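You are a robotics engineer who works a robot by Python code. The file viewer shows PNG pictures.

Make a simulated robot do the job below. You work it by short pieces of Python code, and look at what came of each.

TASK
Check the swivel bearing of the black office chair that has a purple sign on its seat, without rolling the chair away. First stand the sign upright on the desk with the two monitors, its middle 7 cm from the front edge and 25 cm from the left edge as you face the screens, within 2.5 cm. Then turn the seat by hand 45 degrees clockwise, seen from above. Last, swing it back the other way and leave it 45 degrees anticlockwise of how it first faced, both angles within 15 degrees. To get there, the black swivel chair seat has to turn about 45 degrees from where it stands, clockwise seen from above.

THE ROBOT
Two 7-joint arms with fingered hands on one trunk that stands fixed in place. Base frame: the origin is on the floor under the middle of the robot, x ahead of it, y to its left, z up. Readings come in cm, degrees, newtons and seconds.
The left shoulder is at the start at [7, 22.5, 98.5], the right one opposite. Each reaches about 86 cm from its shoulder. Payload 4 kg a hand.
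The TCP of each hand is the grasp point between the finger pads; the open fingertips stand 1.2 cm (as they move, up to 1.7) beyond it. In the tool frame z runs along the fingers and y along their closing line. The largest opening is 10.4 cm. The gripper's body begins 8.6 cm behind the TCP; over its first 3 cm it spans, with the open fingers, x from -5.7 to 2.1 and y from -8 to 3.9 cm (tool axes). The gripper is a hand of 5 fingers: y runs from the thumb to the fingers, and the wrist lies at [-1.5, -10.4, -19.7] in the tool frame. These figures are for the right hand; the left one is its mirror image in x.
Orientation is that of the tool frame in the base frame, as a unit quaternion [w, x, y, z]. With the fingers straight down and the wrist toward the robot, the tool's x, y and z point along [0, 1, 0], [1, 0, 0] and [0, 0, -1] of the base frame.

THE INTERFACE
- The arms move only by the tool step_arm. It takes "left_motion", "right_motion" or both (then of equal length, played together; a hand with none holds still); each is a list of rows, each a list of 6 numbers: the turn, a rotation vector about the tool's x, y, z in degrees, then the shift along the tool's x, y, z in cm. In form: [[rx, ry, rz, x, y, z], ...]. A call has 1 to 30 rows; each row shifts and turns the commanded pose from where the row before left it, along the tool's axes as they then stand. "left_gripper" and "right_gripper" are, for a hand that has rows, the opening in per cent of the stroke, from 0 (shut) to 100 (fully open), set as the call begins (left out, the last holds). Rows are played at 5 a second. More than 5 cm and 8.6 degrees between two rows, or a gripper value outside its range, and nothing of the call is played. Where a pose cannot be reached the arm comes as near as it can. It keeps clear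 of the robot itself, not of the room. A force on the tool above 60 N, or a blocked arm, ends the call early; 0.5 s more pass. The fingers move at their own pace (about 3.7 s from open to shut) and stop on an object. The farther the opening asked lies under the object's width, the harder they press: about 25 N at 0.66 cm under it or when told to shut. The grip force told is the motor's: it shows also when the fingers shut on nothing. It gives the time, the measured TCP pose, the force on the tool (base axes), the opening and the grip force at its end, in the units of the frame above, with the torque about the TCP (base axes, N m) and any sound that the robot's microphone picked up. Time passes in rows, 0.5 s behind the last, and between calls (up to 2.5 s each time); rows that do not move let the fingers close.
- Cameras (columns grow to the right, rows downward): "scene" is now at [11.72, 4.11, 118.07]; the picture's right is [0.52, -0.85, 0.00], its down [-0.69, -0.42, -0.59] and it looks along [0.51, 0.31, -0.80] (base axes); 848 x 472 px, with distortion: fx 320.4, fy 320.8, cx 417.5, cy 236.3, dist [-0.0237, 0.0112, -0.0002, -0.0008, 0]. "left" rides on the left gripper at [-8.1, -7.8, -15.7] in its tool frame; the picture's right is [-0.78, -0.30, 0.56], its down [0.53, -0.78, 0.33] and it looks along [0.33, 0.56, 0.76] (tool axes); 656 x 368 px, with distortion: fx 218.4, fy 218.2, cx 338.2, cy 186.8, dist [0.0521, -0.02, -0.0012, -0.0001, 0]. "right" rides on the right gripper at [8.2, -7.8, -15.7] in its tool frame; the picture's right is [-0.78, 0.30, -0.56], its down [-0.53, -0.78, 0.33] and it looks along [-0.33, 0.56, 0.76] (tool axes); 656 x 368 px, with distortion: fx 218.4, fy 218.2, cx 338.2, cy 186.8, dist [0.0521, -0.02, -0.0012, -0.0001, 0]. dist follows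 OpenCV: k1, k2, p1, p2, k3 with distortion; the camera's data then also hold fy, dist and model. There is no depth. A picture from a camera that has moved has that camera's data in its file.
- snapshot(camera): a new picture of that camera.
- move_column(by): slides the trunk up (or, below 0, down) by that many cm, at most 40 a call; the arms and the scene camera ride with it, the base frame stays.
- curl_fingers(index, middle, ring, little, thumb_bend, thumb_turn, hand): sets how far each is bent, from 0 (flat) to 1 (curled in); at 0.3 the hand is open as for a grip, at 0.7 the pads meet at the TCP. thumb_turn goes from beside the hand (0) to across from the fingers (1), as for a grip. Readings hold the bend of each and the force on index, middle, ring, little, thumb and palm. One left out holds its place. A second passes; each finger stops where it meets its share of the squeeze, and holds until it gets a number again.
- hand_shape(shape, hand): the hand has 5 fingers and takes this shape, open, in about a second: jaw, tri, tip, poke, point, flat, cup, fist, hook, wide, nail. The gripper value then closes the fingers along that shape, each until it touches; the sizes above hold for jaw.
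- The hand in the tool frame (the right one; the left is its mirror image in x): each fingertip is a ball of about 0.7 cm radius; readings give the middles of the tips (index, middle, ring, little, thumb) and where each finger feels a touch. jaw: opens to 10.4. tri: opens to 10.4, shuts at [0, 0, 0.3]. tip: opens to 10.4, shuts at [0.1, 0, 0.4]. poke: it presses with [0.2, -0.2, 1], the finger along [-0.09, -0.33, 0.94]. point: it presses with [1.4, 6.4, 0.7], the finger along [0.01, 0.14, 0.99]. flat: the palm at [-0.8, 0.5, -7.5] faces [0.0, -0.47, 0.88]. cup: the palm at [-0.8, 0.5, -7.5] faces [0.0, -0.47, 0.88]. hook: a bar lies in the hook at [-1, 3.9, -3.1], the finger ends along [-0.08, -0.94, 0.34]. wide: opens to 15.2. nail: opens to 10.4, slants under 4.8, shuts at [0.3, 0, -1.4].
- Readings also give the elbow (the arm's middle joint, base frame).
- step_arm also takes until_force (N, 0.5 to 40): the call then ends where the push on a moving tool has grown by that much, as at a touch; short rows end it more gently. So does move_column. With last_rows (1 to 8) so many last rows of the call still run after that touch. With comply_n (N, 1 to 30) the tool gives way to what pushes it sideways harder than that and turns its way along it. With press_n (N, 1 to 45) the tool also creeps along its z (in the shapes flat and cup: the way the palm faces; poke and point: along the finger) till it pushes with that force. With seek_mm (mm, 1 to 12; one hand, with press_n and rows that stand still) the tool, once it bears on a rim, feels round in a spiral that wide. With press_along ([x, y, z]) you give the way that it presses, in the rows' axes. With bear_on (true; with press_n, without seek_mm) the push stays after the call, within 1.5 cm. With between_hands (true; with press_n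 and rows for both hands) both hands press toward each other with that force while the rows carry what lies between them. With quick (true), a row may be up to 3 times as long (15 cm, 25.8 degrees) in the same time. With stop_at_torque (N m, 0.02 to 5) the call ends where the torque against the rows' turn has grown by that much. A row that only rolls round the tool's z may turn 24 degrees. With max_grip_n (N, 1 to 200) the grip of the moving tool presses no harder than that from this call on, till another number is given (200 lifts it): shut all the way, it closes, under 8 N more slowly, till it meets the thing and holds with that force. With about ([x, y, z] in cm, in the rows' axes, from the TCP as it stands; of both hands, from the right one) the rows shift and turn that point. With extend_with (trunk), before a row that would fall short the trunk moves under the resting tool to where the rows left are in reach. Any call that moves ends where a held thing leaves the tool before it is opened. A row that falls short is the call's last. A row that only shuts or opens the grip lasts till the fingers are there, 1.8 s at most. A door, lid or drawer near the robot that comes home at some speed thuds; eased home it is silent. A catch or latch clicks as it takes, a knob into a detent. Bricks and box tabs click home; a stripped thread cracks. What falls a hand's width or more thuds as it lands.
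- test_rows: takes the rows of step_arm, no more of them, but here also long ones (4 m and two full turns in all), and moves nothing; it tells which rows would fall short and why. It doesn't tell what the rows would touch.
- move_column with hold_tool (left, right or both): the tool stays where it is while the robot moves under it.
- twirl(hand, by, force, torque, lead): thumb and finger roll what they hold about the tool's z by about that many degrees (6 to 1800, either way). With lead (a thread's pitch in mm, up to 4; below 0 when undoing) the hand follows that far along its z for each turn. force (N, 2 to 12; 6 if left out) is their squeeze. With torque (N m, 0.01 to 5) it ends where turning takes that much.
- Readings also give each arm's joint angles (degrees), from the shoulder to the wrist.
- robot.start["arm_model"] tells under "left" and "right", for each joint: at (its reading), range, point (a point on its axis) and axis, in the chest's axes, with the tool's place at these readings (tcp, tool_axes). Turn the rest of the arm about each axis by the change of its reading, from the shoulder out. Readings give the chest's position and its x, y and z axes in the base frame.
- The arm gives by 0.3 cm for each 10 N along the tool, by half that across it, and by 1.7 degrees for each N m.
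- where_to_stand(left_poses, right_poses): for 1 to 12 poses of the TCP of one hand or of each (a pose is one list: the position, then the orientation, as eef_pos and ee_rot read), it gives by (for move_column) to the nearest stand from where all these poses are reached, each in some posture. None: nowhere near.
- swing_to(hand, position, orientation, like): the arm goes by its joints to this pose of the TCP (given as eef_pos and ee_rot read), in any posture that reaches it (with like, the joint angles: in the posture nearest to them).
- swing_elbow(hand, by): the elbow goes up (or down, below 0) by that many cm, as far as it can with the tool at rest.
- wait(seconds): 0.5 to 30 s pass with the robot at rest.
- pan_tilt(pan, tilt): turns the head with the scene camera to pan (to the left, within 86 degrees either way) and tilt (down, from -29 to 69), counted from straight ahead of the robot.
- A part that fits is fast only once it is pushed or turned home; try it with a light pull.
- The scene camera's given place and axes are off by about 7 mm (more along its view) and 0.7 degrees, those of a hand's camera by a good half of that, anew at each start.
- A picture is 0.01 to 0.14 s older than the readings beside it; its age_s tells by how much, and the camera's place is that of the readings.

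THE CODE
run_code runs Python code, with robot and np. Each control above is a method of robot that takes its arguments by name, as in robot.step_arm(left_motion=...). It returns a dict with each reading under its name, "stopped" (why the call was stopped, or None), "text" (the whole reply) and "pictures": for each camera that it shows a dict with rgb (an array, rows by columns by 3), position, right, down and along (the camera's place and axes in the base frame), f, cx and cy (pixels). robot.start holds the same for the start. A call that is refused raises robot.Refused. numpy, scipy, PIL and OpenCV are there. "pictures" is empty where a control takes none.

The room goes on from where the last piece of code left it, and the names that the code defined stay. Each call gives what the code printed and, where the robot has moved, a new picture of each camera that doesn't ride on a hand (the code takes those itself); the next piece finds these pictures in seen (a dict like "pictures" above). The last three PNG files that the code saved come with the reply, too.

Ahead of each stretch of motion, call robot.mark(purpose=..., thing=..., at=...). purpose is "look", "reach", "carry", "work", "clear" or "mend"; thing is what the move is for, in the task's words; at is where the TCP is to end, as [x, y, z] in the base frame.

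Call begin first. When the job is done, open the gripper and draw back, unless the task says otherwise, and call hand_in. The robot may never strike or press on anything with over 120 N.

Request:
begin()

```text
The code runs in /workdir/runs/start0.
time_s: 0.0
left_eef_pos: [31.88, 47.79, 97.94]
left_ee_rot: [0.0, 0.707, 0.707, 0.0]
left_contact_force: [0.1, 0.0, 0.3]
left_torque: [0.02, 0.01, -0.02]
left_grip_width: 10.36
left_grasp_force: 0.1
left_shape: jaw
left_bend: [0.3, 0.3, 0.3, 0.3, 0.3, 0.97]
left_finger forces: [0.1, 0.1, 0.0, 0.0, 0.0, 0.1]
left_fingertips: [[-0.62, 5.87, 0.31], [1.08, 5.85, 0.43], [2.82, 5.96, 0.03], [4.31, 5.7, -1.95], [-0.01, -5.9, 0.25]]
left_joint angles: [-25.6, 74.7, 81.0, 119.2, 92.4, -108.7, 14.9]
left_elbow: [4.45, 54.98, 92.03]
right_eef_pos: [48.23, 6.25, 99.94]
right_ee_rot: [0.0, 0.708, 0.707, 0.001]
right_contact_force: [0.3, -0.2, 0.3]
right_torque: [0.03, -0.04, 0.0]
right_grip_width: 10.38
right_grasp_force: 0.2
right_shape: jaw
right_bend: [0.3, 0.3, 0.3, 0.3, 0.3, 0.97]
right_finger forces: [0.1, 0.0, 0.0, 0.0, 0.1, 0.1]
right_fingertips: [[0.54, 5.82, 0.28], [-1.04, 5.91, 0.37], [-2.82, 5.88, -0.03], [-4.26, 5.75, -1.93], [-0.07, -5.93, 0.12]]
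right_joint angles: [117.2, 9.0, -81.6, 94.8, -99.1, 97.6, -95.4]
right_elbow: [36.09, -25.57, 114.09]
trunk travel left (down, up): [-48.0, 46.0]
chest position: [0.07, 0.04, 98.4]
chest axes: [[1.0, 0.0, -0.0001], [0.0, 1.0, -0.0002], [0.0001, 0.0002, 1.0]]
head pan, tilt: [31.4, 53.5]
at 0 s; pictures: scene
```

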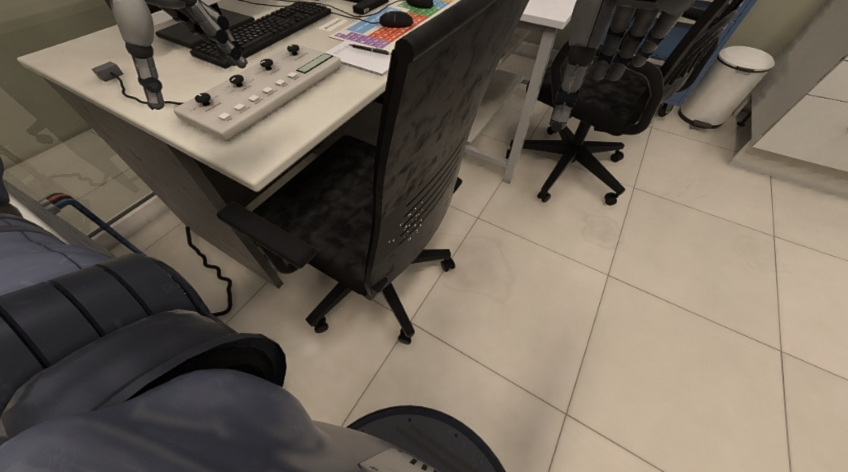

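```python
from PIL import Image
import cv2, json
print(robot.start.keys())
print(robot.start['arm_model'])
def save(p,name,scale=2):
    im=Image.fromarray(p['rgb'])
    im=im.resize((im.width*scale,im.height*scale),Image.LANCZOS); im.save(name)
P={}
for c in ['scene','left','right']:
    r=robot.snapshot(camera=c)
    p=r['pictures'][c]; P[c]=p
    print({k:v for k,v in p.items() if k!='rgb'})
    save(p,c+'0.png')
```

```text
dict_keys(['stopped', 'text', 'time_s', 'left_eef_pos', 'left_ee_rot', 'left_contact_force', 'left_torque', 'left_grip_width', 'left_grasp_force', 'left_shape', 'left_bend', 'left_finger forces', 'left_fingertips', 'left_joint angles', 'left_elbow', 'right_eef_pos', 'right_ee_rot', 'right_contact_force', 'right_torque', 'right_grip_width', 'right_grasp_force', 'right_shape', 'right_bend', 'right_finger forces', 'right_fingertips', 'right_joint angles', 'right_elbow', 'trunk travel left (down, up)', 'chest position', 'chest axes', 'head pan, tilt', 'pictures', 'arm_model'])
{'left': {'at': [-25.6, 74.74, 81.04, 119.22, 92.43, -108.72, 14.93], 'range': [[-66.0, 170.0], [-23.0, 147.0], [-147.0, 147.0], [2.0, 144.0], [-164.0, 164.0], [-115.0, 115.0], [-172.0, 172.0]], 'point': [[6.99, 15.48, 0.01], [6.99, 22.48, 0.01], [5.86, 32.03, -2.34], [4.34, 54.84, -6.23], [10.01, 54.35, 2.14], [21.34, 49.2, 19.16], [24.65, 49.21, 14.76]], 'axis': [[0.0, -1.0, -0.0002], [0.9019, 0.0001, -0.432], [0.1137, -0.9648, 0.2372], [0.826, -0.0409, -0.5622], [-0.5373, 0.2442, -0.8073], [-0.2051, -0.9663, -0.1558], [-0.6023, -0.0009, 0.7983]], 'slides': [False, False, False, False, False, False, False], 'tcp': [31.79, 47.72, -0.56], 'tool_axes': [[-0.0006, 1.0, 0.0006], [1.0, 0.0006, 0.0006], [0.0006, 0.0006, -1.0]]}, 'right': {'at': [117.21, 8.99, -81.57, 94.81, -99.14,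 97.58, -95.37], 'range': [[-66.0, 170.0], [-23.0, 147.0], [-147.0, 147.0], [2.0, 144.0], [-164.0, 164.0], [-115.0, 115.0], [-172.0, 172.0]], 'point': [[6.99, -15.52, 0.0], [6.99, -22.52, 0.0], [15.68, -24.07, 4.48], [36.11, -25.73, 15.31], [37.84, -16.09, 17.86], [37.77, 4.71, 21.29], [41.08, 4.71, 16.9]], 'axis': [[0.0, -1.0, -0.0002], [0.4574, 0.0002, -0.8892], [0.8783, -0.1563, 0.4518], [-0.4729, -0.145, 0.8691], [-0.0035, 0.9867, 0.1627], [-0.7948, 0.096, -0.5992], [0.602, 0.0002, -0.7985]], 'slides': [False, False, False, False, False, False, False], 'tcp': [48.22, 6.23, 1.57], 'tool_axes': [[0.0019, 1.0, 0.0017], [1.0, -0.0019, 0.0003], [0.0003, 0.0017, -1.0]]}}
{'position': array([ 11.72,   4.11, 118.07]), 'right': array([ 5.207e-01, -8.538e-01,  1.000e-04]), 'down': array([-0.6864, -0.4187, -0.5946]), 'along': array([ 0.5077,  0.3095, -0.804 ]), 'f': 320.4, 'cx': 417.5, 'cy': 236.3, 'fy': 320.8, 'dist': array([-0.0237,  0.0112, -0.0002, -0.0008,  0.    ]), 'model': 'radial', 'age_s': 0.046}
{'position': array([ 24.03,  39.45, 113.67]), 'right': array([-0.2971, -0.7755, -0.5571]), 'down': array([-0.7771,  0.5354, -0.3309]), 'along': array([ 0.5548,  0.3347, -0.7617]), 'f': 218.4, 'cx': 338.2, 'cy': 186.8, 'fy': 218.2, 'dist': array([ 0.0521, -0.02  , -0.0012, -0.0001,  0.    ]), 'model': 'radial', 'age_s': 0.036}
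{'position': array([ 40.43,  14.35, 115.62]), 'right': array([ 0.2945, -0.7777,  0.5555]), 'down': array([-0.7782, -0.5326, -0.3329]), 'along': array([ 0.5547, -0.3342, -0.7619]), 'f': 218.4, 'cx': 338.2, 'cy': 186.8, 'fy': 218.2, 'dist': array([ 0.0521, -0.02  , -0.0012, -0.0001,  0.    ]), 'model': 'radial', 'age_s': 0.026}
at 0 s; pictures: scene0.png, left0.png, right0.png
```

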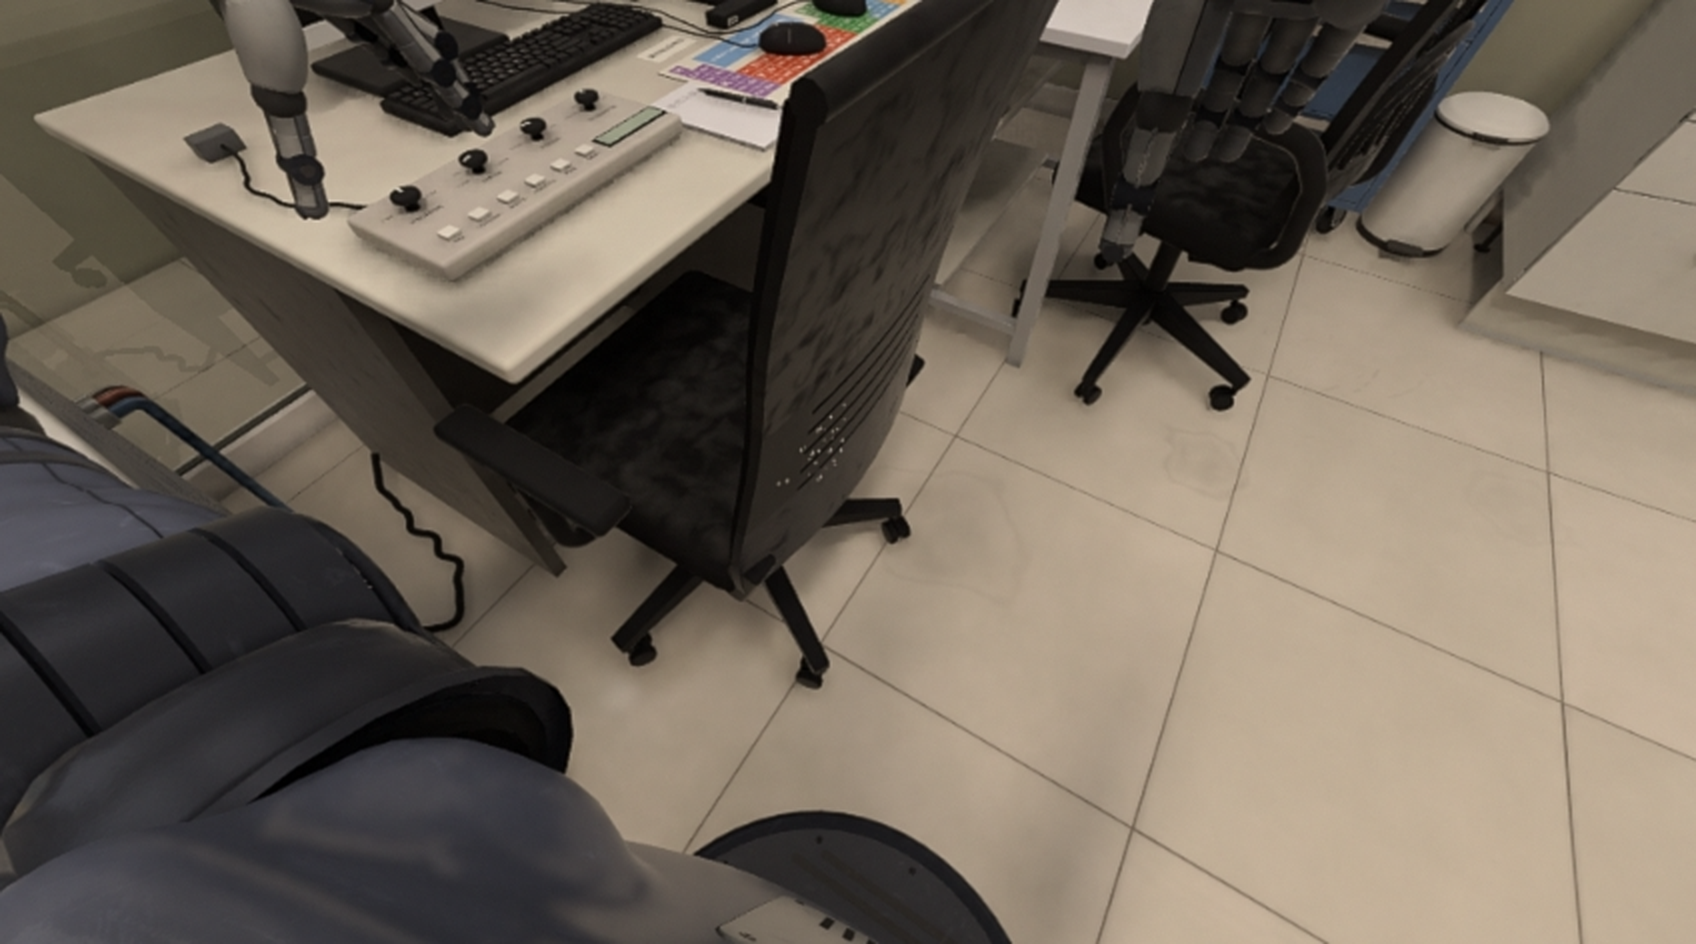

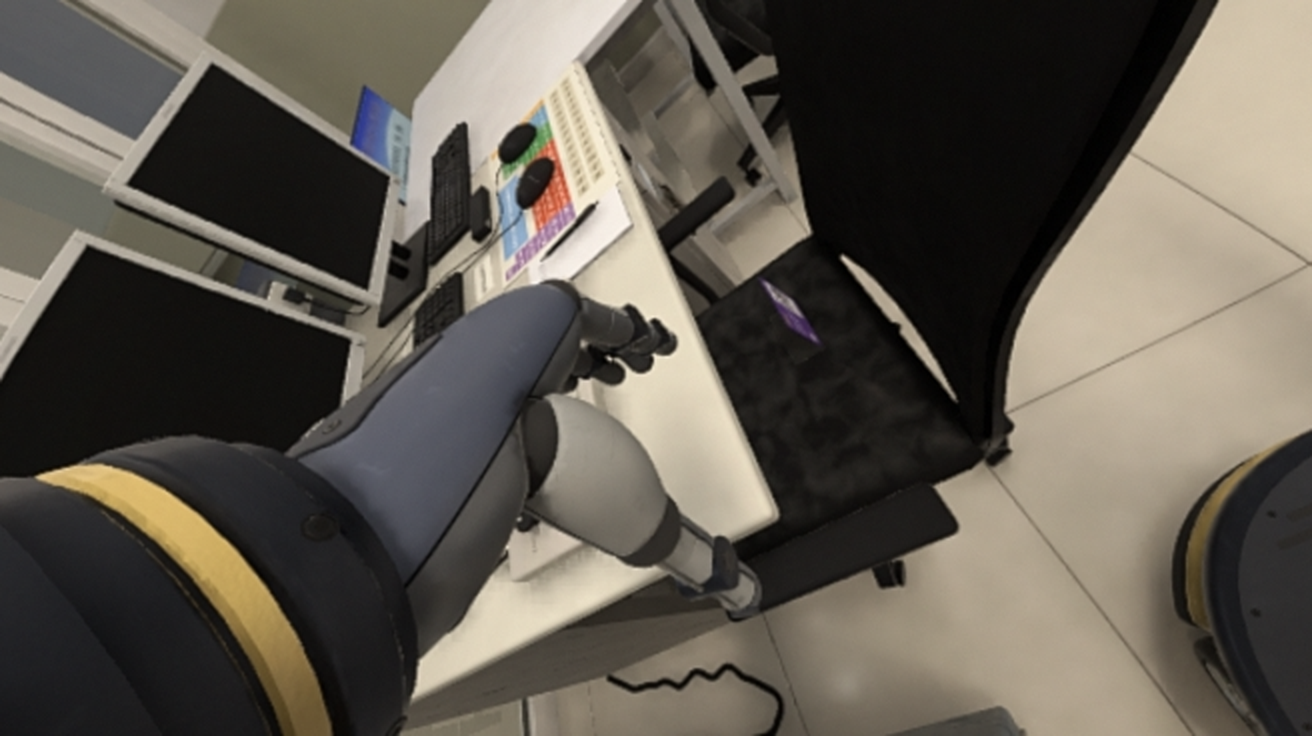

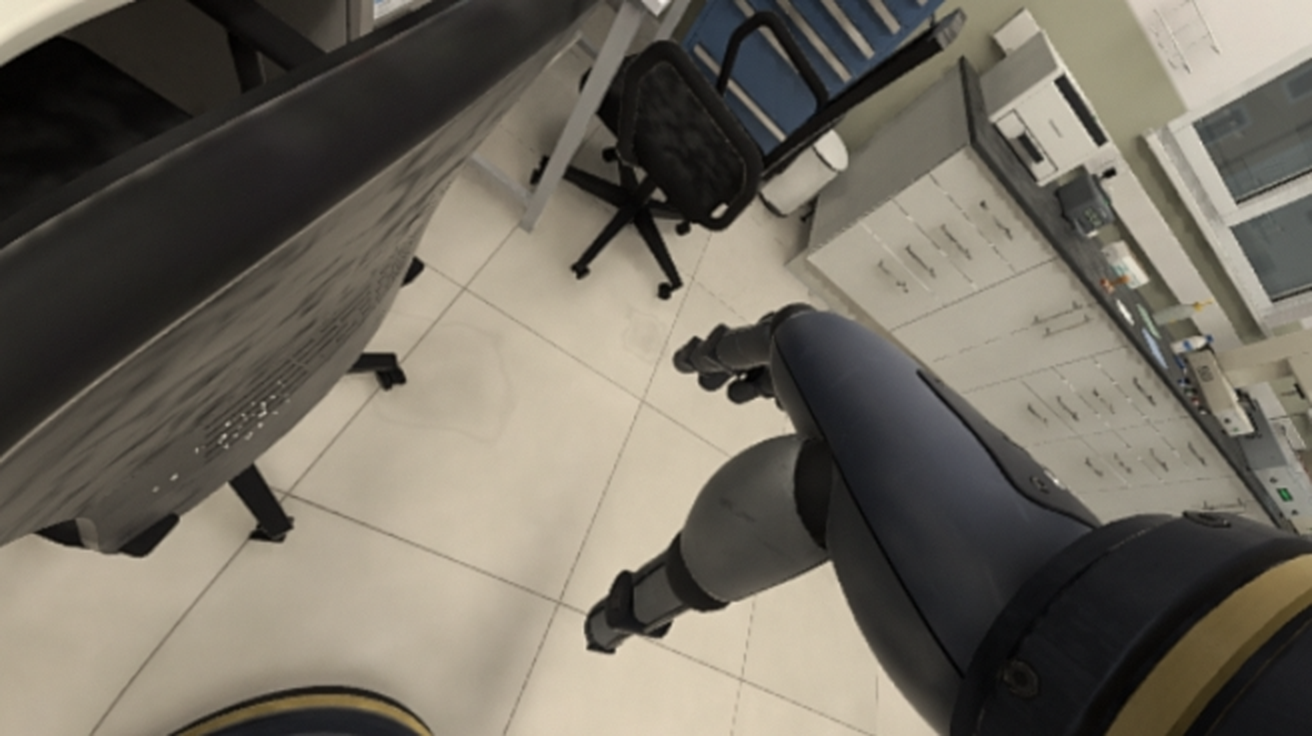

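```python
np.set_printoptions(precision=2,suppress=True,linewidth=160)
def Kof(p): return np.array([[p['f'],0,p['cx']],[0,p.get('fy',p['f']),p['cy']],[0,0,1.]])
def Rof(p): return np.stack([p['right'],p['down'],p['along']],1)
def ray(p,u,v):
    n=cv2.undistortPointsIter(np.array([[[u,v]]],float),Kof(p),np.array(p['dist'],float),None,None,(3,100,1e-9))[0,0]
    d=Rof(p)@np.array([n[0],n[1],1]); return np.array(p['position'],float),d/np.linalg.norm(d)
def onz(p,u,v,z):
    o,d=ray(p,u,v); return o+d*(z-o[2])/d[2]
def proj(p,X):
    X=np.atleast_2d(np.array(X,float)); c=(X-p['position'])@Rof(p)
    uv,_=cv2.projectPoints(c,np.zeros(3),np.zeros(3),Kof(p),np.array(p['dist'],float)); return uv[:,0]
def tri(*obs):
    A=np.zeros((3,3));b=np.zeros(3);rs=[]
    for p,u,v in obs:
        o,d=ray(p,u,v);M=np.eye(3)-np.outer(d,d);A+=M;b+=M@o;rs.append((o,M))
    X=np.linalg.solve(A,b); return X,[round(float(np.linalg.norm(M@(X-o))),2) for o,M in rs]
from PIL import ImageDraw
def crop(p,box,name,s=6,gamma=1.0,step=20,pts=None):
    a=(255*(p['rgb']/255.)**gamma).astype(np.uint8)
    im=Image.fromarray(a).crop(box); im=im.resize((im.width*s,im.height*s),Image.BICUBIC)
    d=ImageDraw.Draw(im)
    for x in range((box[0]//step+1)*step,box[2],step):
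        X=(x-box[0]+.5)*s; d.line([X,0,X,10],fill=(255,255,0)); d.text((X+2,10),str(x),fill=(255,255,0))
    for y in range((box[1]//step+1)*step,box[3],step):
        Y=(y-box[1]+.5)*s; d.line([0,Y,10,Y],fill=(255,255,0)); d.text((12,Y-5),str(y),fill=(255,255,0))
    for x in range((box[0]//step+1)*step,box[2],step):
      for y in range((box[1]//step+1)*step,box[3],step):
        X=(x-box[0]+.5)*s;Y=(y-box[1]+.5)*s; d.ellipse([X-1,Y-1,X+1,Y+1],fill=(0,255,255))
    if pts is not None:
        for u,v in pts:
            X=(u-box[0]+.5)*s;Y=(v-box[1]+.5)*s; d.ellipse([X-2,Y-2,X+2,Y+2],fill=(255,0,0))
    im.save(name)
S0,L0,R0=P['scene'],P['left'],P['right']
crop(L0,(350,110,450,210),'a.png',s=10,gamma=0.55,step=10)
crop(L0,(280,0,620,310),'b.png',s=4,gamma=0.55)
crop(S0,(190,0,560,360),'c.png',s=4,gamma=0.55)
```

```text
at 0 s; pictures: a.png, b.png, c.png
```

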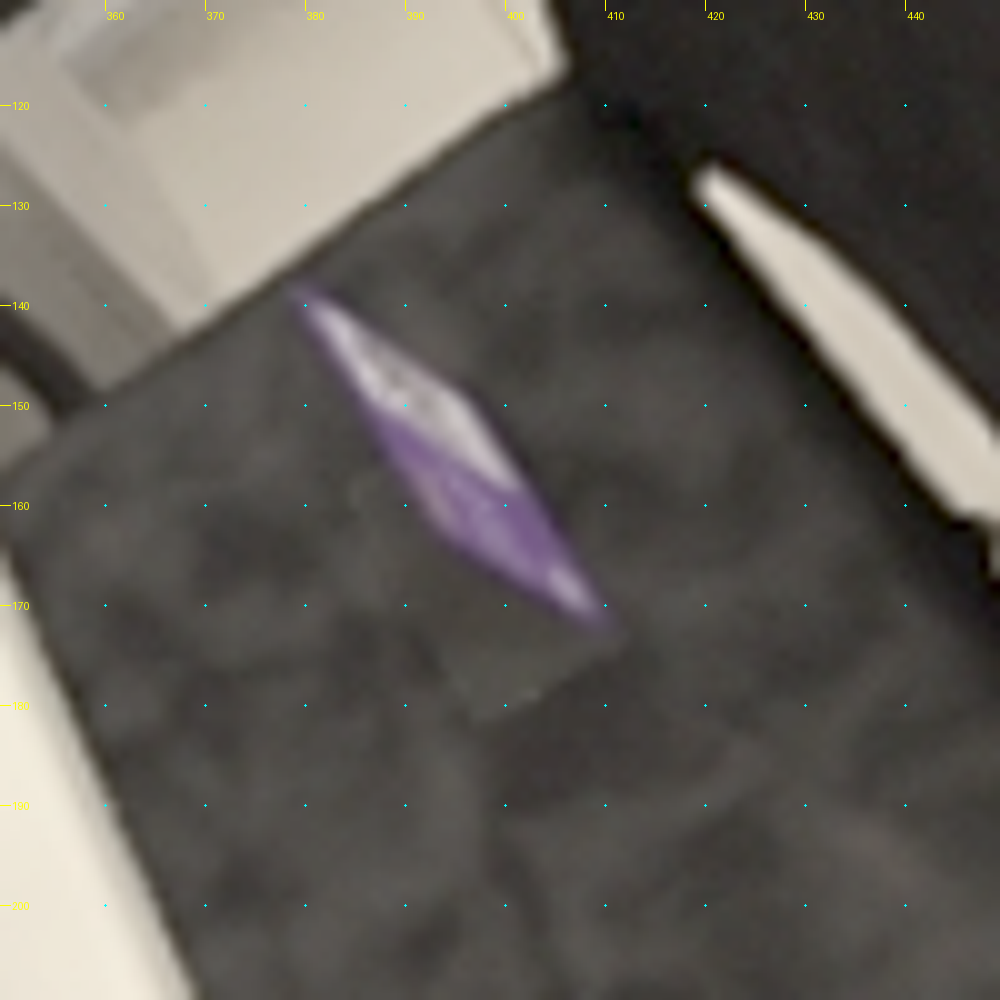

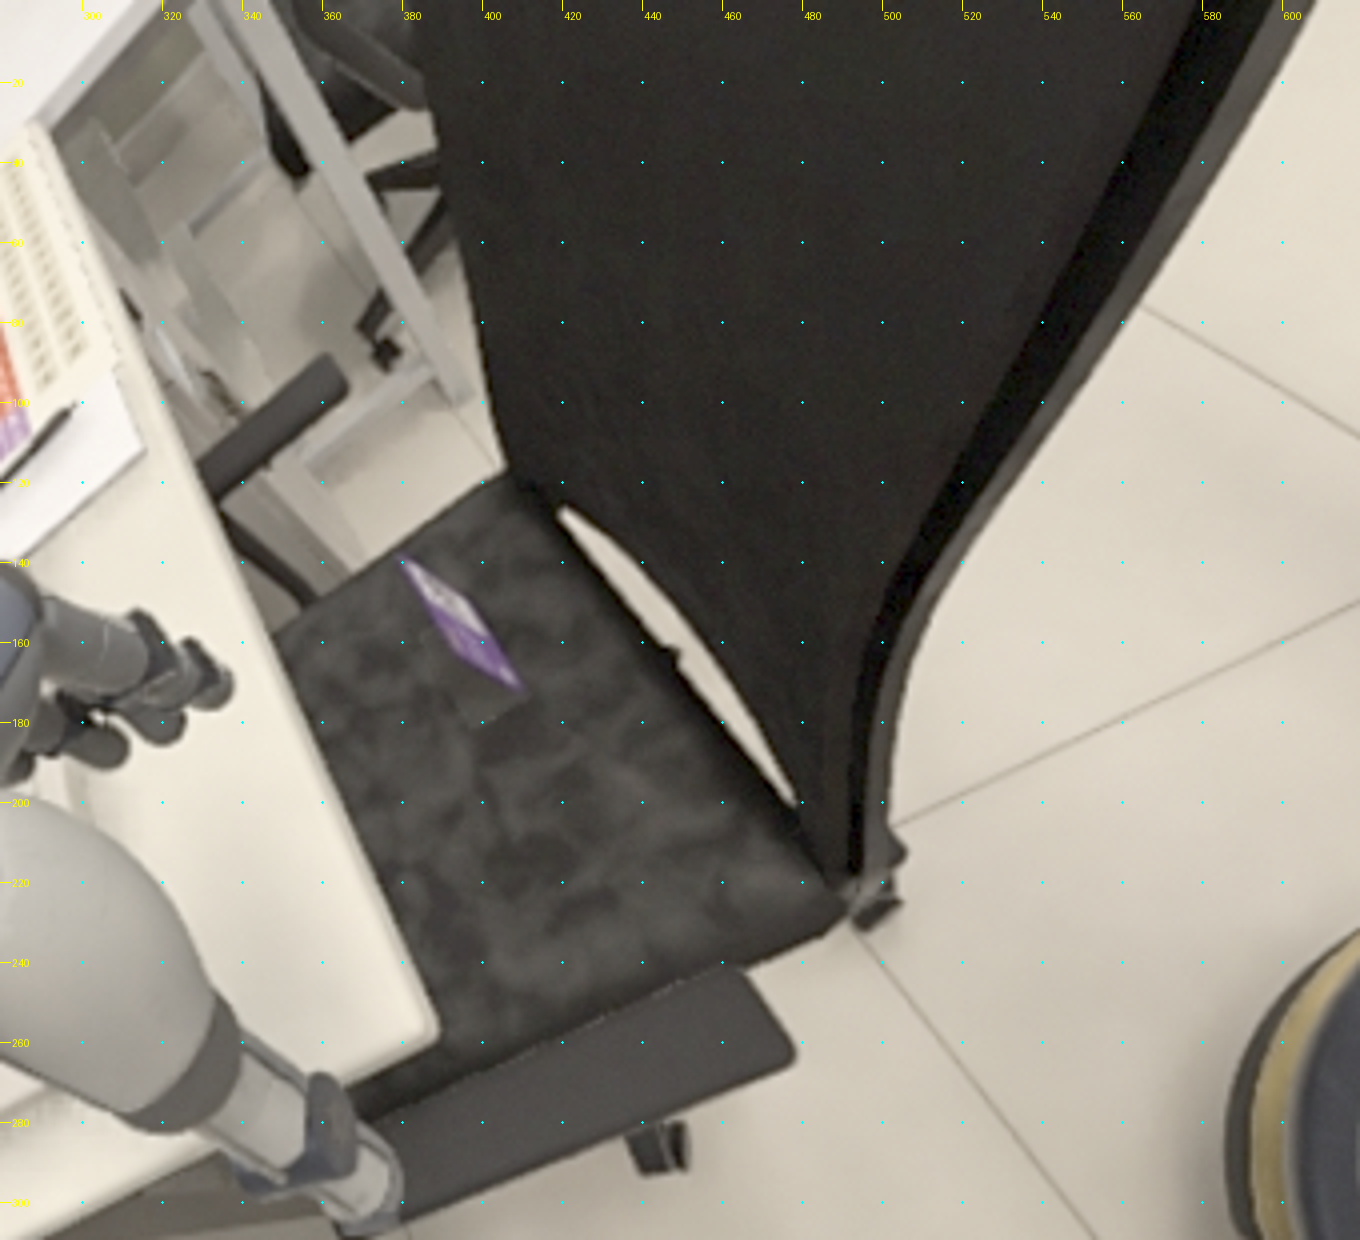

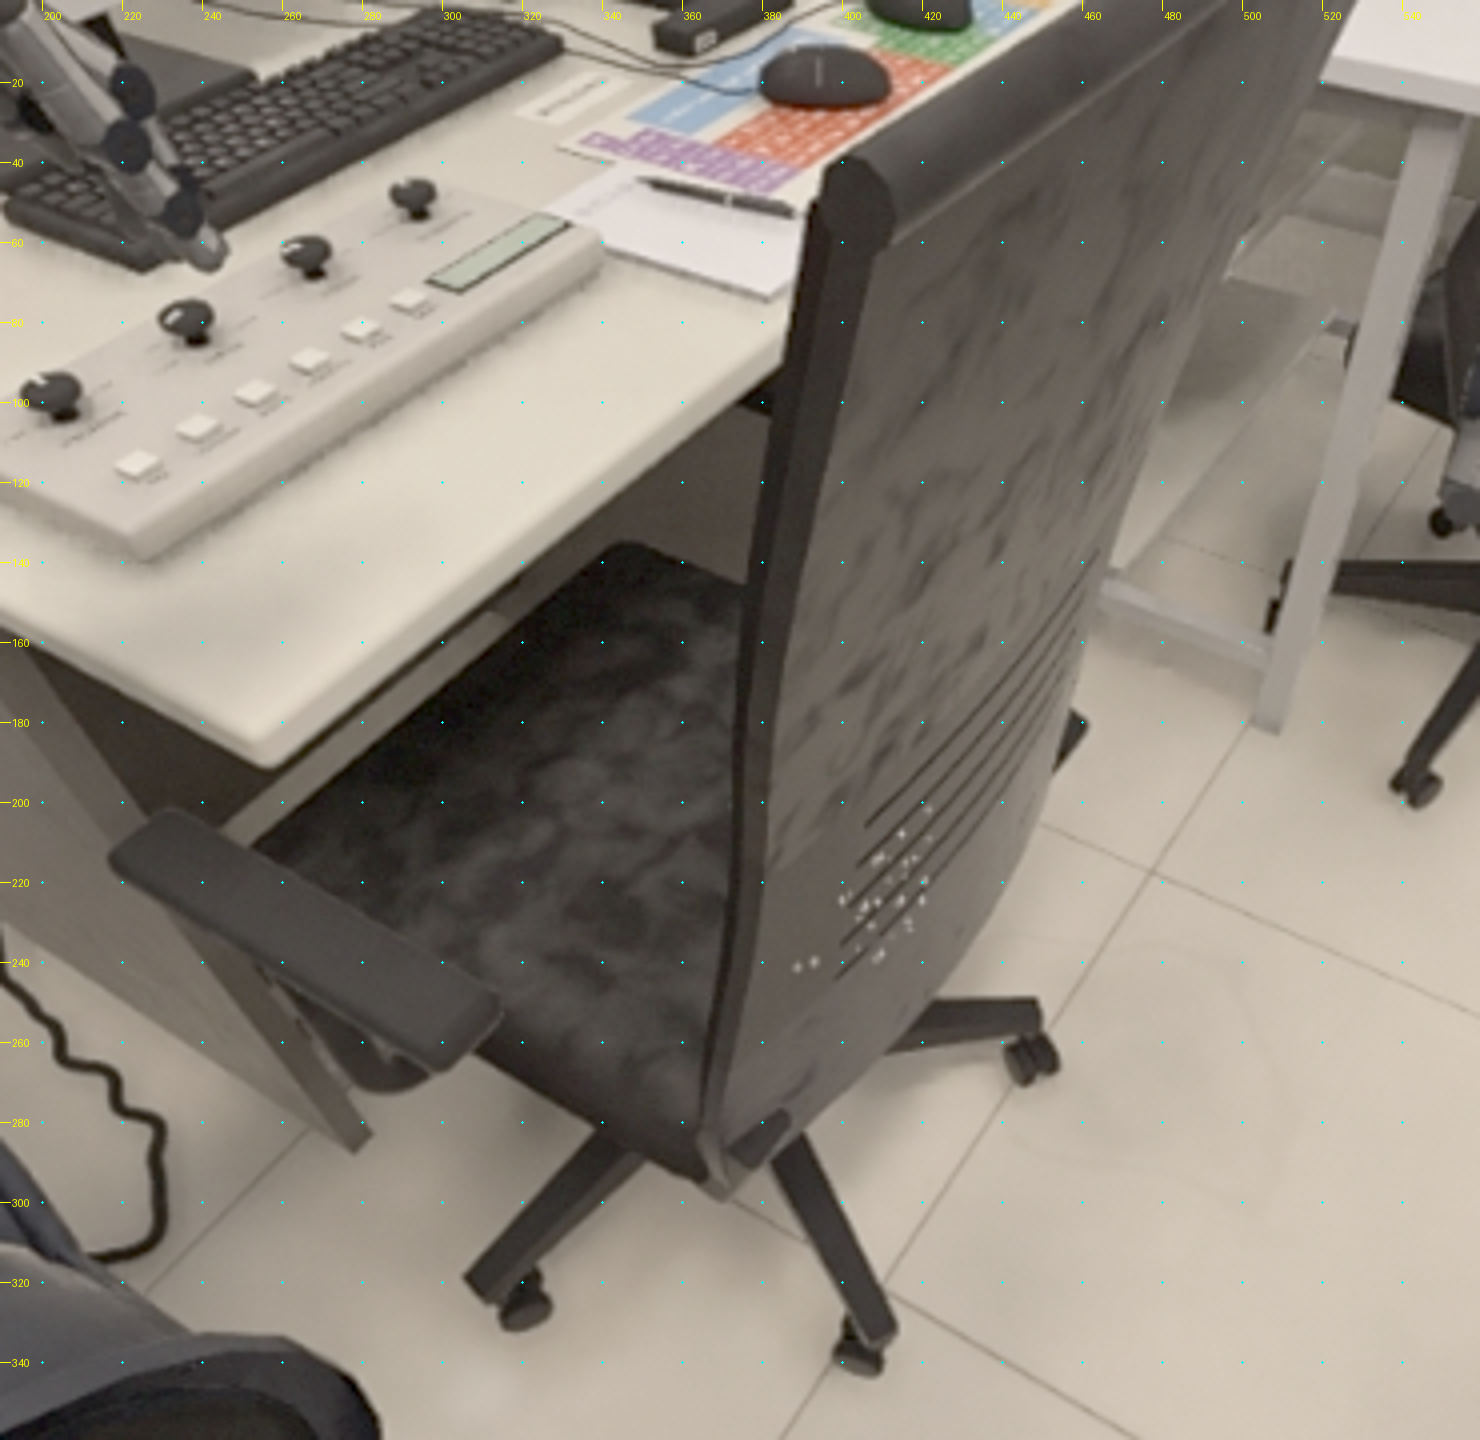

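```python
print('desk corner',tri((S0,254.5,186),(L0,386,255)))
print('desk corner low',tri((S0,256,191.5),(L0,389,259)))
print('arm rear outer',tri((S0,299,267),(L0,478,263)))
print('arm rear inner',tri((S0,314.5,251),(L0,464,241)))
print('paper corner',tri((S0,381.5,73),(L0,315,111)))
print('pen',tri((S0,388,52),(L0,298,101.5)),tri((S0,349,44),(L0,271,131)))
print('castor',tri((S0,321,326),(L0,445,287)), onz(S0,321,326,2.5))
print('castor2',tri((S0,404,338),(L0,498,227)), tri((S0,404,338),(R0,135,266)),onz(S0,404,338,2.5))
print('castor3',tri((S0,447,264),(R0,196,189)),onz(S0,447,264,2.5))
print('tile', onz(S0,412.5,324,0), onz(R0,143,247,0), onz(S0,566.5,414,0),onz(R0,279,301,0), onz(L0,654,132,0))
print('legs ends', onz(S0,309,321,8),onz(S0,410,333,8),onz(S0,449,251,8))
print('back bottom corner',tri((S0,367,286),(L0,493,221)))
print('panel foot',onz(S0,278,288,0),onz(S0,282.5,283,0))
for z in (73,74,75,76):
    print(z,'corner',onz(S0,254.5,186,z),'far left',onz(S0,18,59,z),'front',onz(S0,385,86,z),'L front',onz(L0,288,31,z),onz(L0,386,255,z))
for z in (44,46,48,50):
    print(z,'sign',onz(L0,411,173,z),onz(L0,396.5,148.5,z),onz(L0,397,182,z),onz(L0,384.5,158,z),'seat',onz(S0,345,135,z),onz(S0,252,211,z))
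```

```text
desk corner (array([33.06, 52.34, 75.81]), [0.53, 0.53])
desk corner low (array([32.74, 52.59, 74.38]), [0.38, 0.38])
arm rear outer (array([27.78, 40.86, 63.89]), [0.42, 0.42])
arm rear inner (array([32.06, 40.67, 64.2 ]), [0.35, 0.35])
paper corner (array([75.27, 53.36, 78.36]), [0.02, 0.02])
pen (array([83.25, 56.89, 79.33]), [0.27, 0.27]) (array([82.67, 69.64, 78.71]), [0.34, 0.34])
castor (array([30.38, 58.87,  0.31]), [0.52, 0.52]) [30.51 57.67  2.5 ]
castor2 (array([42.12, 28.37,  4.82]), [0.13, 0.13]) (array([41.62, 28.21,  6.81]), [0.31, 0.31]) [42.87 28.83  2.5 ]
castor3 (array([74.2 , 28.91, 10.26]), [0.27, 0.27]) [78.79 30.41  2.5 ]
tile [49.77 29.53  0.  ] [48.19 31.51  0.  ] [ 49.97 -29.8    0.  ] [ 48.34 -28.53  -0.  ] [ 49.08 -29.57   0.  ]
legs ends [28.76 60.03  8.  ] [43.97 26.82  8.  ] [81.56 31.43  8.  ]
back bottom corner (array([36.14, 33.01, 49.73]), [0.08, 0.08])
panel foot [33.89 84.74  0.  ] [36.54 84.85  0.  ]
73 corner [33.91 55.61 73.  ] far left [ 34.27 156.76  73.  ] front [78.59 55.13 73.  ] L front [140.49  53.04  73.  ] [34.29 53.17 73.  ]
74 corner [33.42 54.47 74.  ] far left [ 33.77 153.37  74.  ] front [77.11 54.   74.  ] L front [137.63  52.71  74.  ] [34.04 52.83 74.  ]
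75 corner [32.92 53.33 75.  ] far left [ 33.27 149.99  75.  ] front [75.63 52.87 75.  ] L front [134.76  52.37  75.  ] [33.79 52.49 75.  ]
76 corner [32.43 52.19 76.  ] far left [ 32.77 146.6   76.  ] front [74.14 51.73 76.  ] L front [131.9   52.04  76.  ] [33.53 52.15 76.  ]
44 sign [62.05 42.77 44.  ] [74.04 42.34 44.  ] [61.96 48.31 44.  ] [73.55 47.82 44.  ] seat [84.73 80.58 44.  ] [40.28 80.98 44.  ]
46 sign [60.96 42.67 46.  ] [72.6  42.26 46.  ] [60.87 48.06 46.  ] [72.13 47.58 46.  ] seat [82.76 78.52 46.  ] [39.51 78.91 46.  ]
48 sign [59.87 42.58 48.  ] [71.17 42.18 48.  ] [59.78 47.8  48.  ] [70.71 47.34 48.  ] seat [80.79 76.45 48.  ] [38.74 76.83 48.  ]
50 sign [58.77 42.48 50.  ] [69.73 42.09 50.  ] [58.69 47.55 50.  ] [69.29 47.1  50.  ] seat [78.82 74.39 50.  ] [37.97 74.76 50.  ]
at 0 s; pictures: none, as the robot has not moved
```

```python
def onax(p,u,v,ax,val):
    o,d=ray(p,u,v); return o+d*(val-o[ax])/d[ax]
for x in (35,36,37,38):
    print('x',x)
    print(' scene front',[onax(S0,u,v,0,x)[1:].round(1).tolist() for u,v in [(402,38),(392,52),(385,90),(377,140),(372,190),(370,230),(364,282)]])
    print(' scene rear',[onax(S0,u,v,0,x)[1:].round(1).tolist() for u,v in [(412,50),(408,63),(390,140),(381,200),(378,240),(370,285)]])
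    print(' left front',[onax(L0,u,v,0,x)[1:].round(1).tolist() for u,v in [(577,0),(540,72),(505,135),(494,170),(491,215)]])
    print(' left rear',[onax(L0,u,v,0,x)[1:].round(1).tolist() for u,v in [(609,0),(565,76),(515,147),(503,180),(501,205)]])
def circ(P):
    P=np.array(P)[:,:2];A=np.c_[2*P,np.ones(len(P))];s=np.linalg.lstsq(A,(P**2).sum(1),rcond=None)[0];return s[:2],np.sqrt(s[2]+s[0]**2+s[1]**2)
for z in (6,8,10):
    print(z,circ([onz(S0,309,321,z),onz(S0,410,333,z),onz(S0,449,251,z)]))
for z in (46,48,50):
    a=onz(L0,411,173,z);b=onz(L0,396.5,148.5,z)
    print(z,a,b,onax(L0,393,163,0,a[0]),onax(L0,378.5,138,0,b[0]))
print('far armrest',onz(L0,362,88,64),onz(L0,367,96,64))
print('near armrest',onz(S0,216,213,64),onz(S0,231,201,64),onz(S0,299,267,64),onz(S0,314.5,251,64))
crop(R0,(0,0,330,300),'a.png',s=4,gamma=0.55)
```

```text
x 35
 scene front [[19.8, 107.0], [20.8, 105.7], [21.9, 102.0], [23.6, 95.6], [25.6, 86.7], [27.4, 76.5], [32.4, 54.0]]
 scene rear [[18.8, 106.3], [19.2, 105.1], [21.8, 96.3], [24.2, 85.5], [26.0, 74.7], [30.7, 54.2]]
 left front [[27.9, 100.3], [29.3, 96.2], [31.6, 90.1], [32.8, 83.2], [33.8, 62.1]]
 left rear [[25.7, 98.6], [27.3, 93.7], [30.5, 86.3], [31.7, 78.1], [32.0, 65.8]]
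x 36
 scene front [[20.4, 106.5], [21.5, 105.1], [22.7, 101.3], [24.5, 94.7], [26.5, 85.3], [28.4, 74.7], [33.6, 51.2]]
 scene rear [[19.5, 105.8], [19.9, 104.6], [22.6, 95.4], [25.1, 84.1], [27.0, 72.9], [31.8, 51.5]]
 left front [[26.8, 99.1], [28.4, 94.6], [30.9, 88.0], [32.1, 80.4], [33.3, 57.4]]
 left rear [[24.5, 97.2], [26.2, 91.9], [29.7, 83.8], [31.0, 74.9], [31.3, 61.5]]
x 37
 scene front [[21.1, 106.0], [22.3, 104.6], [23.4, 100.6], [25.3, 93.7], [27.4, 84.0], [29.4, 73.0], [34.8, 48.5]]
 scene rear [[20.1, 105.2], [20.5, 104.0], [23.3, 94.5], [25.9, 82.7], [27.9, 71.0], [33.0, 48.7]]
 left front [[25.8, 97.8], [27.5, 93.0], [30.2, 85.8], [31.5, 77.6], [32.8, 52.7]]
 left rear [[23.2, 95.8], [25.1, 90.1], [28.9, 81.3], [30.3, 71.6], [30.6, 57.1]]
x 38
 scene front [[21.8, 105.5], [23.0, 104.1], [24.2, 99.9], [26.1, 92.7], [28.3, 82.7], [30.4, 71.2], [36.1, 45.7]]
 scene rear [[20.7, 104.7], [21.2, 103.5], [24.1, 93.5], [26.8, 81.3], [28.8, 69.1], [34.1, 46.0]]
 left front [[24.7, 96.6], [26.6, 91.4], [29.5, 83.7], [30.9, 74.9], [32.3, 48.0]]
 left rear [[22.0, 94.4], [24.0, 88.2], [28.1, 78.8], [29.6, 68.4], [29.9, 52.8]]
6 (array([60.57, 55.02]), np.float64(32.07246942784047))
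8 (array([59.7 , 54.11]), np.float64(31.50010448757389))
10 (array([58.83, 53.2 ]), np.float64(30.927739547307144))
46 [60.96 42.67 46.  ] [72.6  42.26 46.  ] [60.96 44.86 57.12] [72.6  44.73 56.63]
48 [59.87 42.58 48.  ] [71.17 42.18 48.  ] [59.87 44.7  58.8 ] [71.17 44.57 58.32]
50 [58.77 42.48 50.  ] [69.73 42.09 50.  ] [58.77 44.54 60.47] [69.73 44.42 60.01]
far armrest [88.22 40.3  64.  ] [83.51 40.37 64.  ]
near armrest [27.95 66.69 64.  ] [32.14 66.77 64.  ] [27.34 40.9  64.  ] [31.79 40.87 64.  ]
at 0 s; pictures: a.png
```

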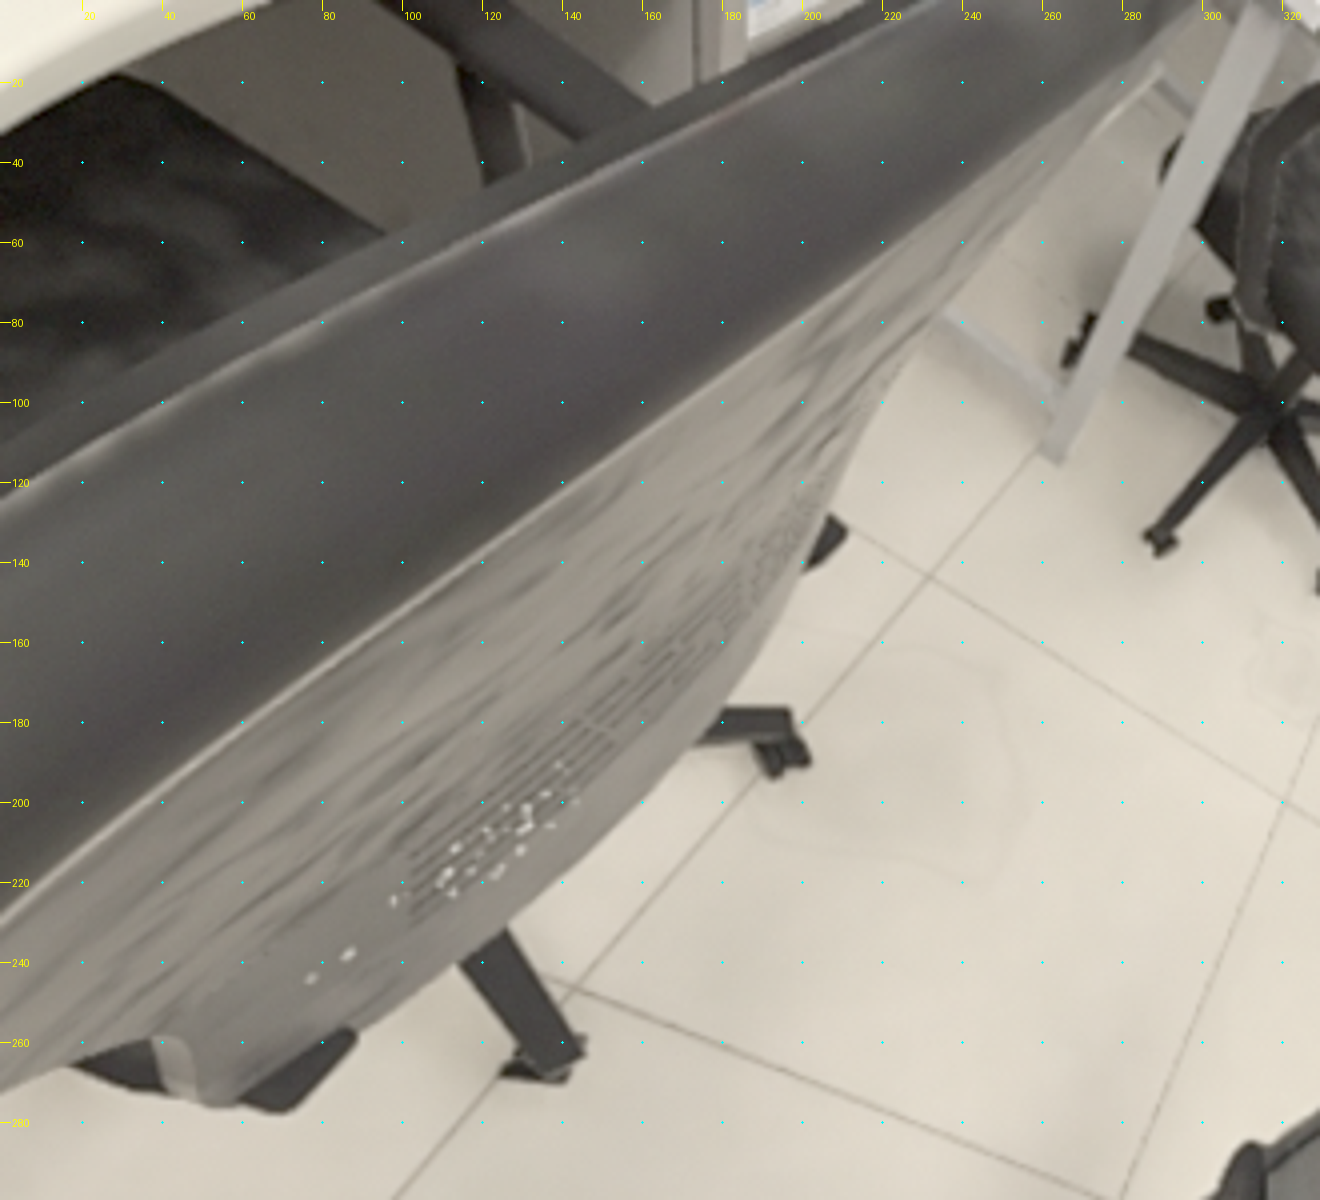

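```python
from scipy.spatial.transform import Rotation as Rot, Slerp
def q2R(q): return Rot.from_quat([q[1],q[2],q[3],q[0]]).as_matrix()
def R2q(R):
    q=Rot.from_matrix(R).as_quat(); return [float(q[3]),float(q[0]),float(q[1]),float(q[2])]
ST=dict(robot.start)
def upd(r):
    ST.update({k:v for k,v in r.items() if k!='pictures'}); return r
def pose(h): return np.array(ST[h+'_eef_pos'],float),q2R(ST[h+'_ee_rot'])
def rows_from(p0,R0_,poses):
    rows=[];p,R=p0,R0_
    for q,Q in poses:
        rows.append([float(x) for x in np.r_[np.degrees(Rot.from_matrix(R.T@Q).as_rotvec()),R.T@(np.array(q)-p)]]);p,R=np.array(q),Q
    return rows
def seg(p0,Ra,p1,Rb,n,ease=True):
    s=Slerp([0,1],Rot.from_matrix([Ra,Rb]));out=[]
    for i in range(1,n+1):
        t=i/n
        if ease: t=0.5*t+0.5*(3*t*t-2*t**3)
        t=min(t,1.0)
        out.append((np.array(p0)+(np.array(p1)-np.array(p0))*t,s(t).as_matrix()))
    return out
def show(h):
    print('stopped:',ST.get('stopped'),'t',ST['time_s'],'chest',ST.get('chest position'))
    for k in ['eef_pos','ee_rot','contact_force','torque','grip_width','grasp_force','finger forces','joint angles','elbow']: print(' ',k,ST[h+'_'+k])
AM=robot.start['arm_model']
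def fk(h,q,cz=98.4):
    m=AM[h];pts=np.array(m['point'],float);ax=np.array(m['axis'],float)
    R=np.eye(3);t=np.zeros(3);J=[];A=[]
    for i in range(7):
        a=R@ax[i];a/=np.linalg.norm(a);p=R@pts[i]+t;J.append(p);A.append(a)
        Q=Rot.from_rotvec(a*np.radians(q[i]-m['at'][i])).as_matrix()
        R=Q@R;t=Q@(t-p)+p
    c=np.array([0.07,0.04,cz])
    return R@np.array(m['tcp'])+t+c,R@np.array(m['tool_axes']).T,np.array(J)+c,np.array(A)
def ik(h,q,p,R,cz=98.4,it=40):
    q=np.array(q,float);rg=np.array(AM[h]['range'])
    for _ in range(it):
        P_,R_,J,A=fk(h,q,cz)
        e=np.r_[(p-P_)/30,Rot.from_matrix(R@R_.T).as_rotvec()]
        if np.linalg.norm(e)<1e-4:break
        Jm=np.r_[np.cross(A,P_-J).T/30,A.T]
        dq=Jm.T@np.linalg.solve(Jm@Jm.T+1e-3*np.eye(6),e)
        q=np.clip(q+np.degrees(dq)*min(1,0.3/max(1e-9,abs(dq).max())),rg[:,0]+2,rg[:,1]-2)
    return q,np.linalg.norm(e)
def Rsign(lean,phi,yaw=0):
    a,f=np.radians([lean,phi])
    ty=np.array([0,np.cos(a),-np.sin(a)]);dn=np.array([0,-np.sin(a),-np.cos(a)])
    tz=dn*np.cos(f)+np.array([1,0,0])*np.sin(f)
    return Rot.from_euler('z',yaw,degrees=True).as_matrix()@np.stack([np.cross(ty,tz),ty,tz],1)
p0,Rl0=pose('left')
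for phi in (20,30,40):
    Rg=Rsign(12,phi)
    path=seg(p0,Rl0,[54,44.5,82],Rg,18)+seg([54,44.5,82],Rg,[65.5,44.2,56],Rg,8)
    q=ST['left_joint angles']
    print('phi',phi)
    for i,(p,R) in enumerate(path):
        q,e=ik('left',q,p,R)
        if i in (5,11,17,21,25): J=fk('left',q)[2];print(i,q.round(0),round(e,3),'elb',J[3].round(0),'wr',J[5].round(1))
    r=robot.test_rows(left_motion=rows_from(p0,Rl0,path));print(r)
print('box',onz(S0,225,140,75.5),onz(S0,341,68,75.5))
```

```text
phi 20
5 [-32.  77.  71. 124.  77. -98.  46.] 0.0 elb [ 5. 55. 93.] wr [ 27.2  45.7 112.6]
11 [-42.  94.  55. 119.  65. -88.  99.] 0.0 elb [ 10.  55. 100.] wr [ 37.3  40.8 106.1]
17 [-54. 111.  52. 106.  70. -84. 134.] 0.0 elb [ 19.  53. 105.] wr [ 45.8  38.  101.8]
21 [-64. 131.  32.  90.  73. -56. 146.] 0.002 elb [ 28.  47. 107.] wr [51.6 37.9 88.8]
25 [-64. 145.  15.  70.  87. -32. 152.] 0.692 elb [ 32.  41. 109.] wr [57.5 42.  90.3]
{'stopped': None, 'text': 'left hand would fall short: row 24, 25, 26 (row 24: joint 1, 2 at its end (1 is at the shoulder); short by 3.4 cm and 0.0 degrees; another posture of the arm reaches the last pose; with extend_with the robot looks for a place from which the rows are in reach)\nleft fingertips at the last pose, as now bent (base frame): [[66.1, 49.8, 54.7], [64.5, 49.8, 54.0], [62.8, 49.9, 53.8], [60.7, 49.8, 55.1], [65.5, 38.4, 57.0]]', 'left hand would fall short': 'row 24, 25, 26 (row 24: joint 1, 2 at its end (1 is at the shoulder); short by 3.4 cm and 0.0 degrees; another posture of the arm reaches the last pose; with extend_with the robot looks for a place from which the rows are in reach)', 'left fingertips at the last pose, as now bent (base frame)': [[66.1, 49.8, 54.7], [64.5, 49.8, 54.0], [62.8, 49.9, 53.8], [60.7, 49.8, 55.1], [65.5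, 38.4, 57.0]], 'pictures': {}}
phi 30
5 [-31.  75.  71. 124.  77. -96.  46.] 0.0 elb [ 4. 55. 92.] wr [ 26.3  46.3 112. ]
11 [-40.  88.  54. 123.  60. -85. 102.] 0.0 elb [ 8. 56. 98.] wr [ 35.   41.2 104.8]
17 [-51. 107.  48. 113.  61. -79. 144.] 0.0 elb [ 17.  54. 104.] wr [ 42.8  37.7 100.1]
21 [-64. 127.  31.  97.  58. -54. 162.] 0.001 elb [ 26.  48. 106.] wr [48.6 37.5 87.2]
25 [-64. 144.  22.  78.  58. -38. 170.] 0.729 elb [ 32.  41. 109.] wr [56.5 37.  89.6]
{'stopped': None, 'text': 'left hand would fall short: row 24, 25, 26 (row 24: joint 1, 7 at its end (1 is at the shoulder); short by 3.6 cm and 0.0 degrees; another posture of the arm reaches the last pose; with extend_with the robot looks for a place from which the rows are in reach)\nleft fingertips at the last pose, as now bent (base frame): [[66.1, 49.9, 54.8], [64.7, 49.8, 53.9], [63.0, 49.8, 53.4], [60.8, 49.6, 54.3], [65.6, 38.4, 57.0]]', 'left hand would fall short': 'row 24, 25, 26 (row 24: joint 1, 7 at its end (1 is at the shoulder); short by 3.6 cm and 0.0 degrees; another posture of the arm reaches the last pose; with extend_with the robot looks for a place from which the rows are in reach)', 'left fingertips at the last pose, as now bent (base frame)': [[66.1, 49.9, 54.8], [64.7, 49.8, 53.9], [63.0, 49.8, 53.4], [60.8, 49.6, 54.3], [65.6, 38.4, 57.0]], 'pictures': {}}
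phi 40
5 [-30.  72.  71. 125.  77. -94.  46.] 0.0 elb [ 3. 54. 91.] wr [ 25.4  46.8 111.4]
11 [-37.  82.  51. 127.  54. -81. 105.] 0.0 elb [ 6. 55. 95.] wr [ 32.9  41.5 103.2]
17 [-48. 104.  42. 118.  50. -75. 155.] 0.0 elb [ 15.  54. 103.] wr [40.2 37.2 98. ]
21 [-64. 121.  36. 102.  41. -57. 170.] 0.189 elb [ 24.  50. 105.] wr [46.8 37.  88.4]
25 [-64. 132.  38.  88.  33. -54. 170.] 0.983 elb [ 28.  46. 107.] wr [53.6 35.8 92.4]
{'stopped': None, 'text': 'left hand would fall short: row 22, 23, 24, 25, 26 (row 22: joint 1, 7 at its end (1 is at the shoulder); short by 2.0 cm and 0.0 degrees; another posture of the arm reaches the last pose; with extend_with the robot looks for a place from which the rows are in reach)\nleft fingertips at the last pose, as now bent (base frame): [[66.1, 49.9, 54.9], [64.8, 49.8, 53.8], [63.3, 49.7, 53.0], [60.9, 49.5, 53.5], [65.5, 38.4, 57.0]]', 'left hand would fall short': 'row 22, 23, 24, 25, 26 (row 22: joint 1, 7 at its end (1 is at the shoulder); short by 2.0 cm and 0.0 degrees; another posture of the arm reaches the last pose; with extend_with the robot looks for a place from which the rows are in reach)', 'left fingertips at the last pose, as now bent (base frame)': [[66.1, 49.9, 54.9], [64.8, 49.8, 53.8], [63.3, 49.7, 53.0], [60.9, 49.5, 53.5], [65.5, 38.4, 57.0]], 'pictures': {}}
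box [39.01 69.07 75.5 ] [76.42 67.97 75.5 ]
at 0 s; pictures: scene
```

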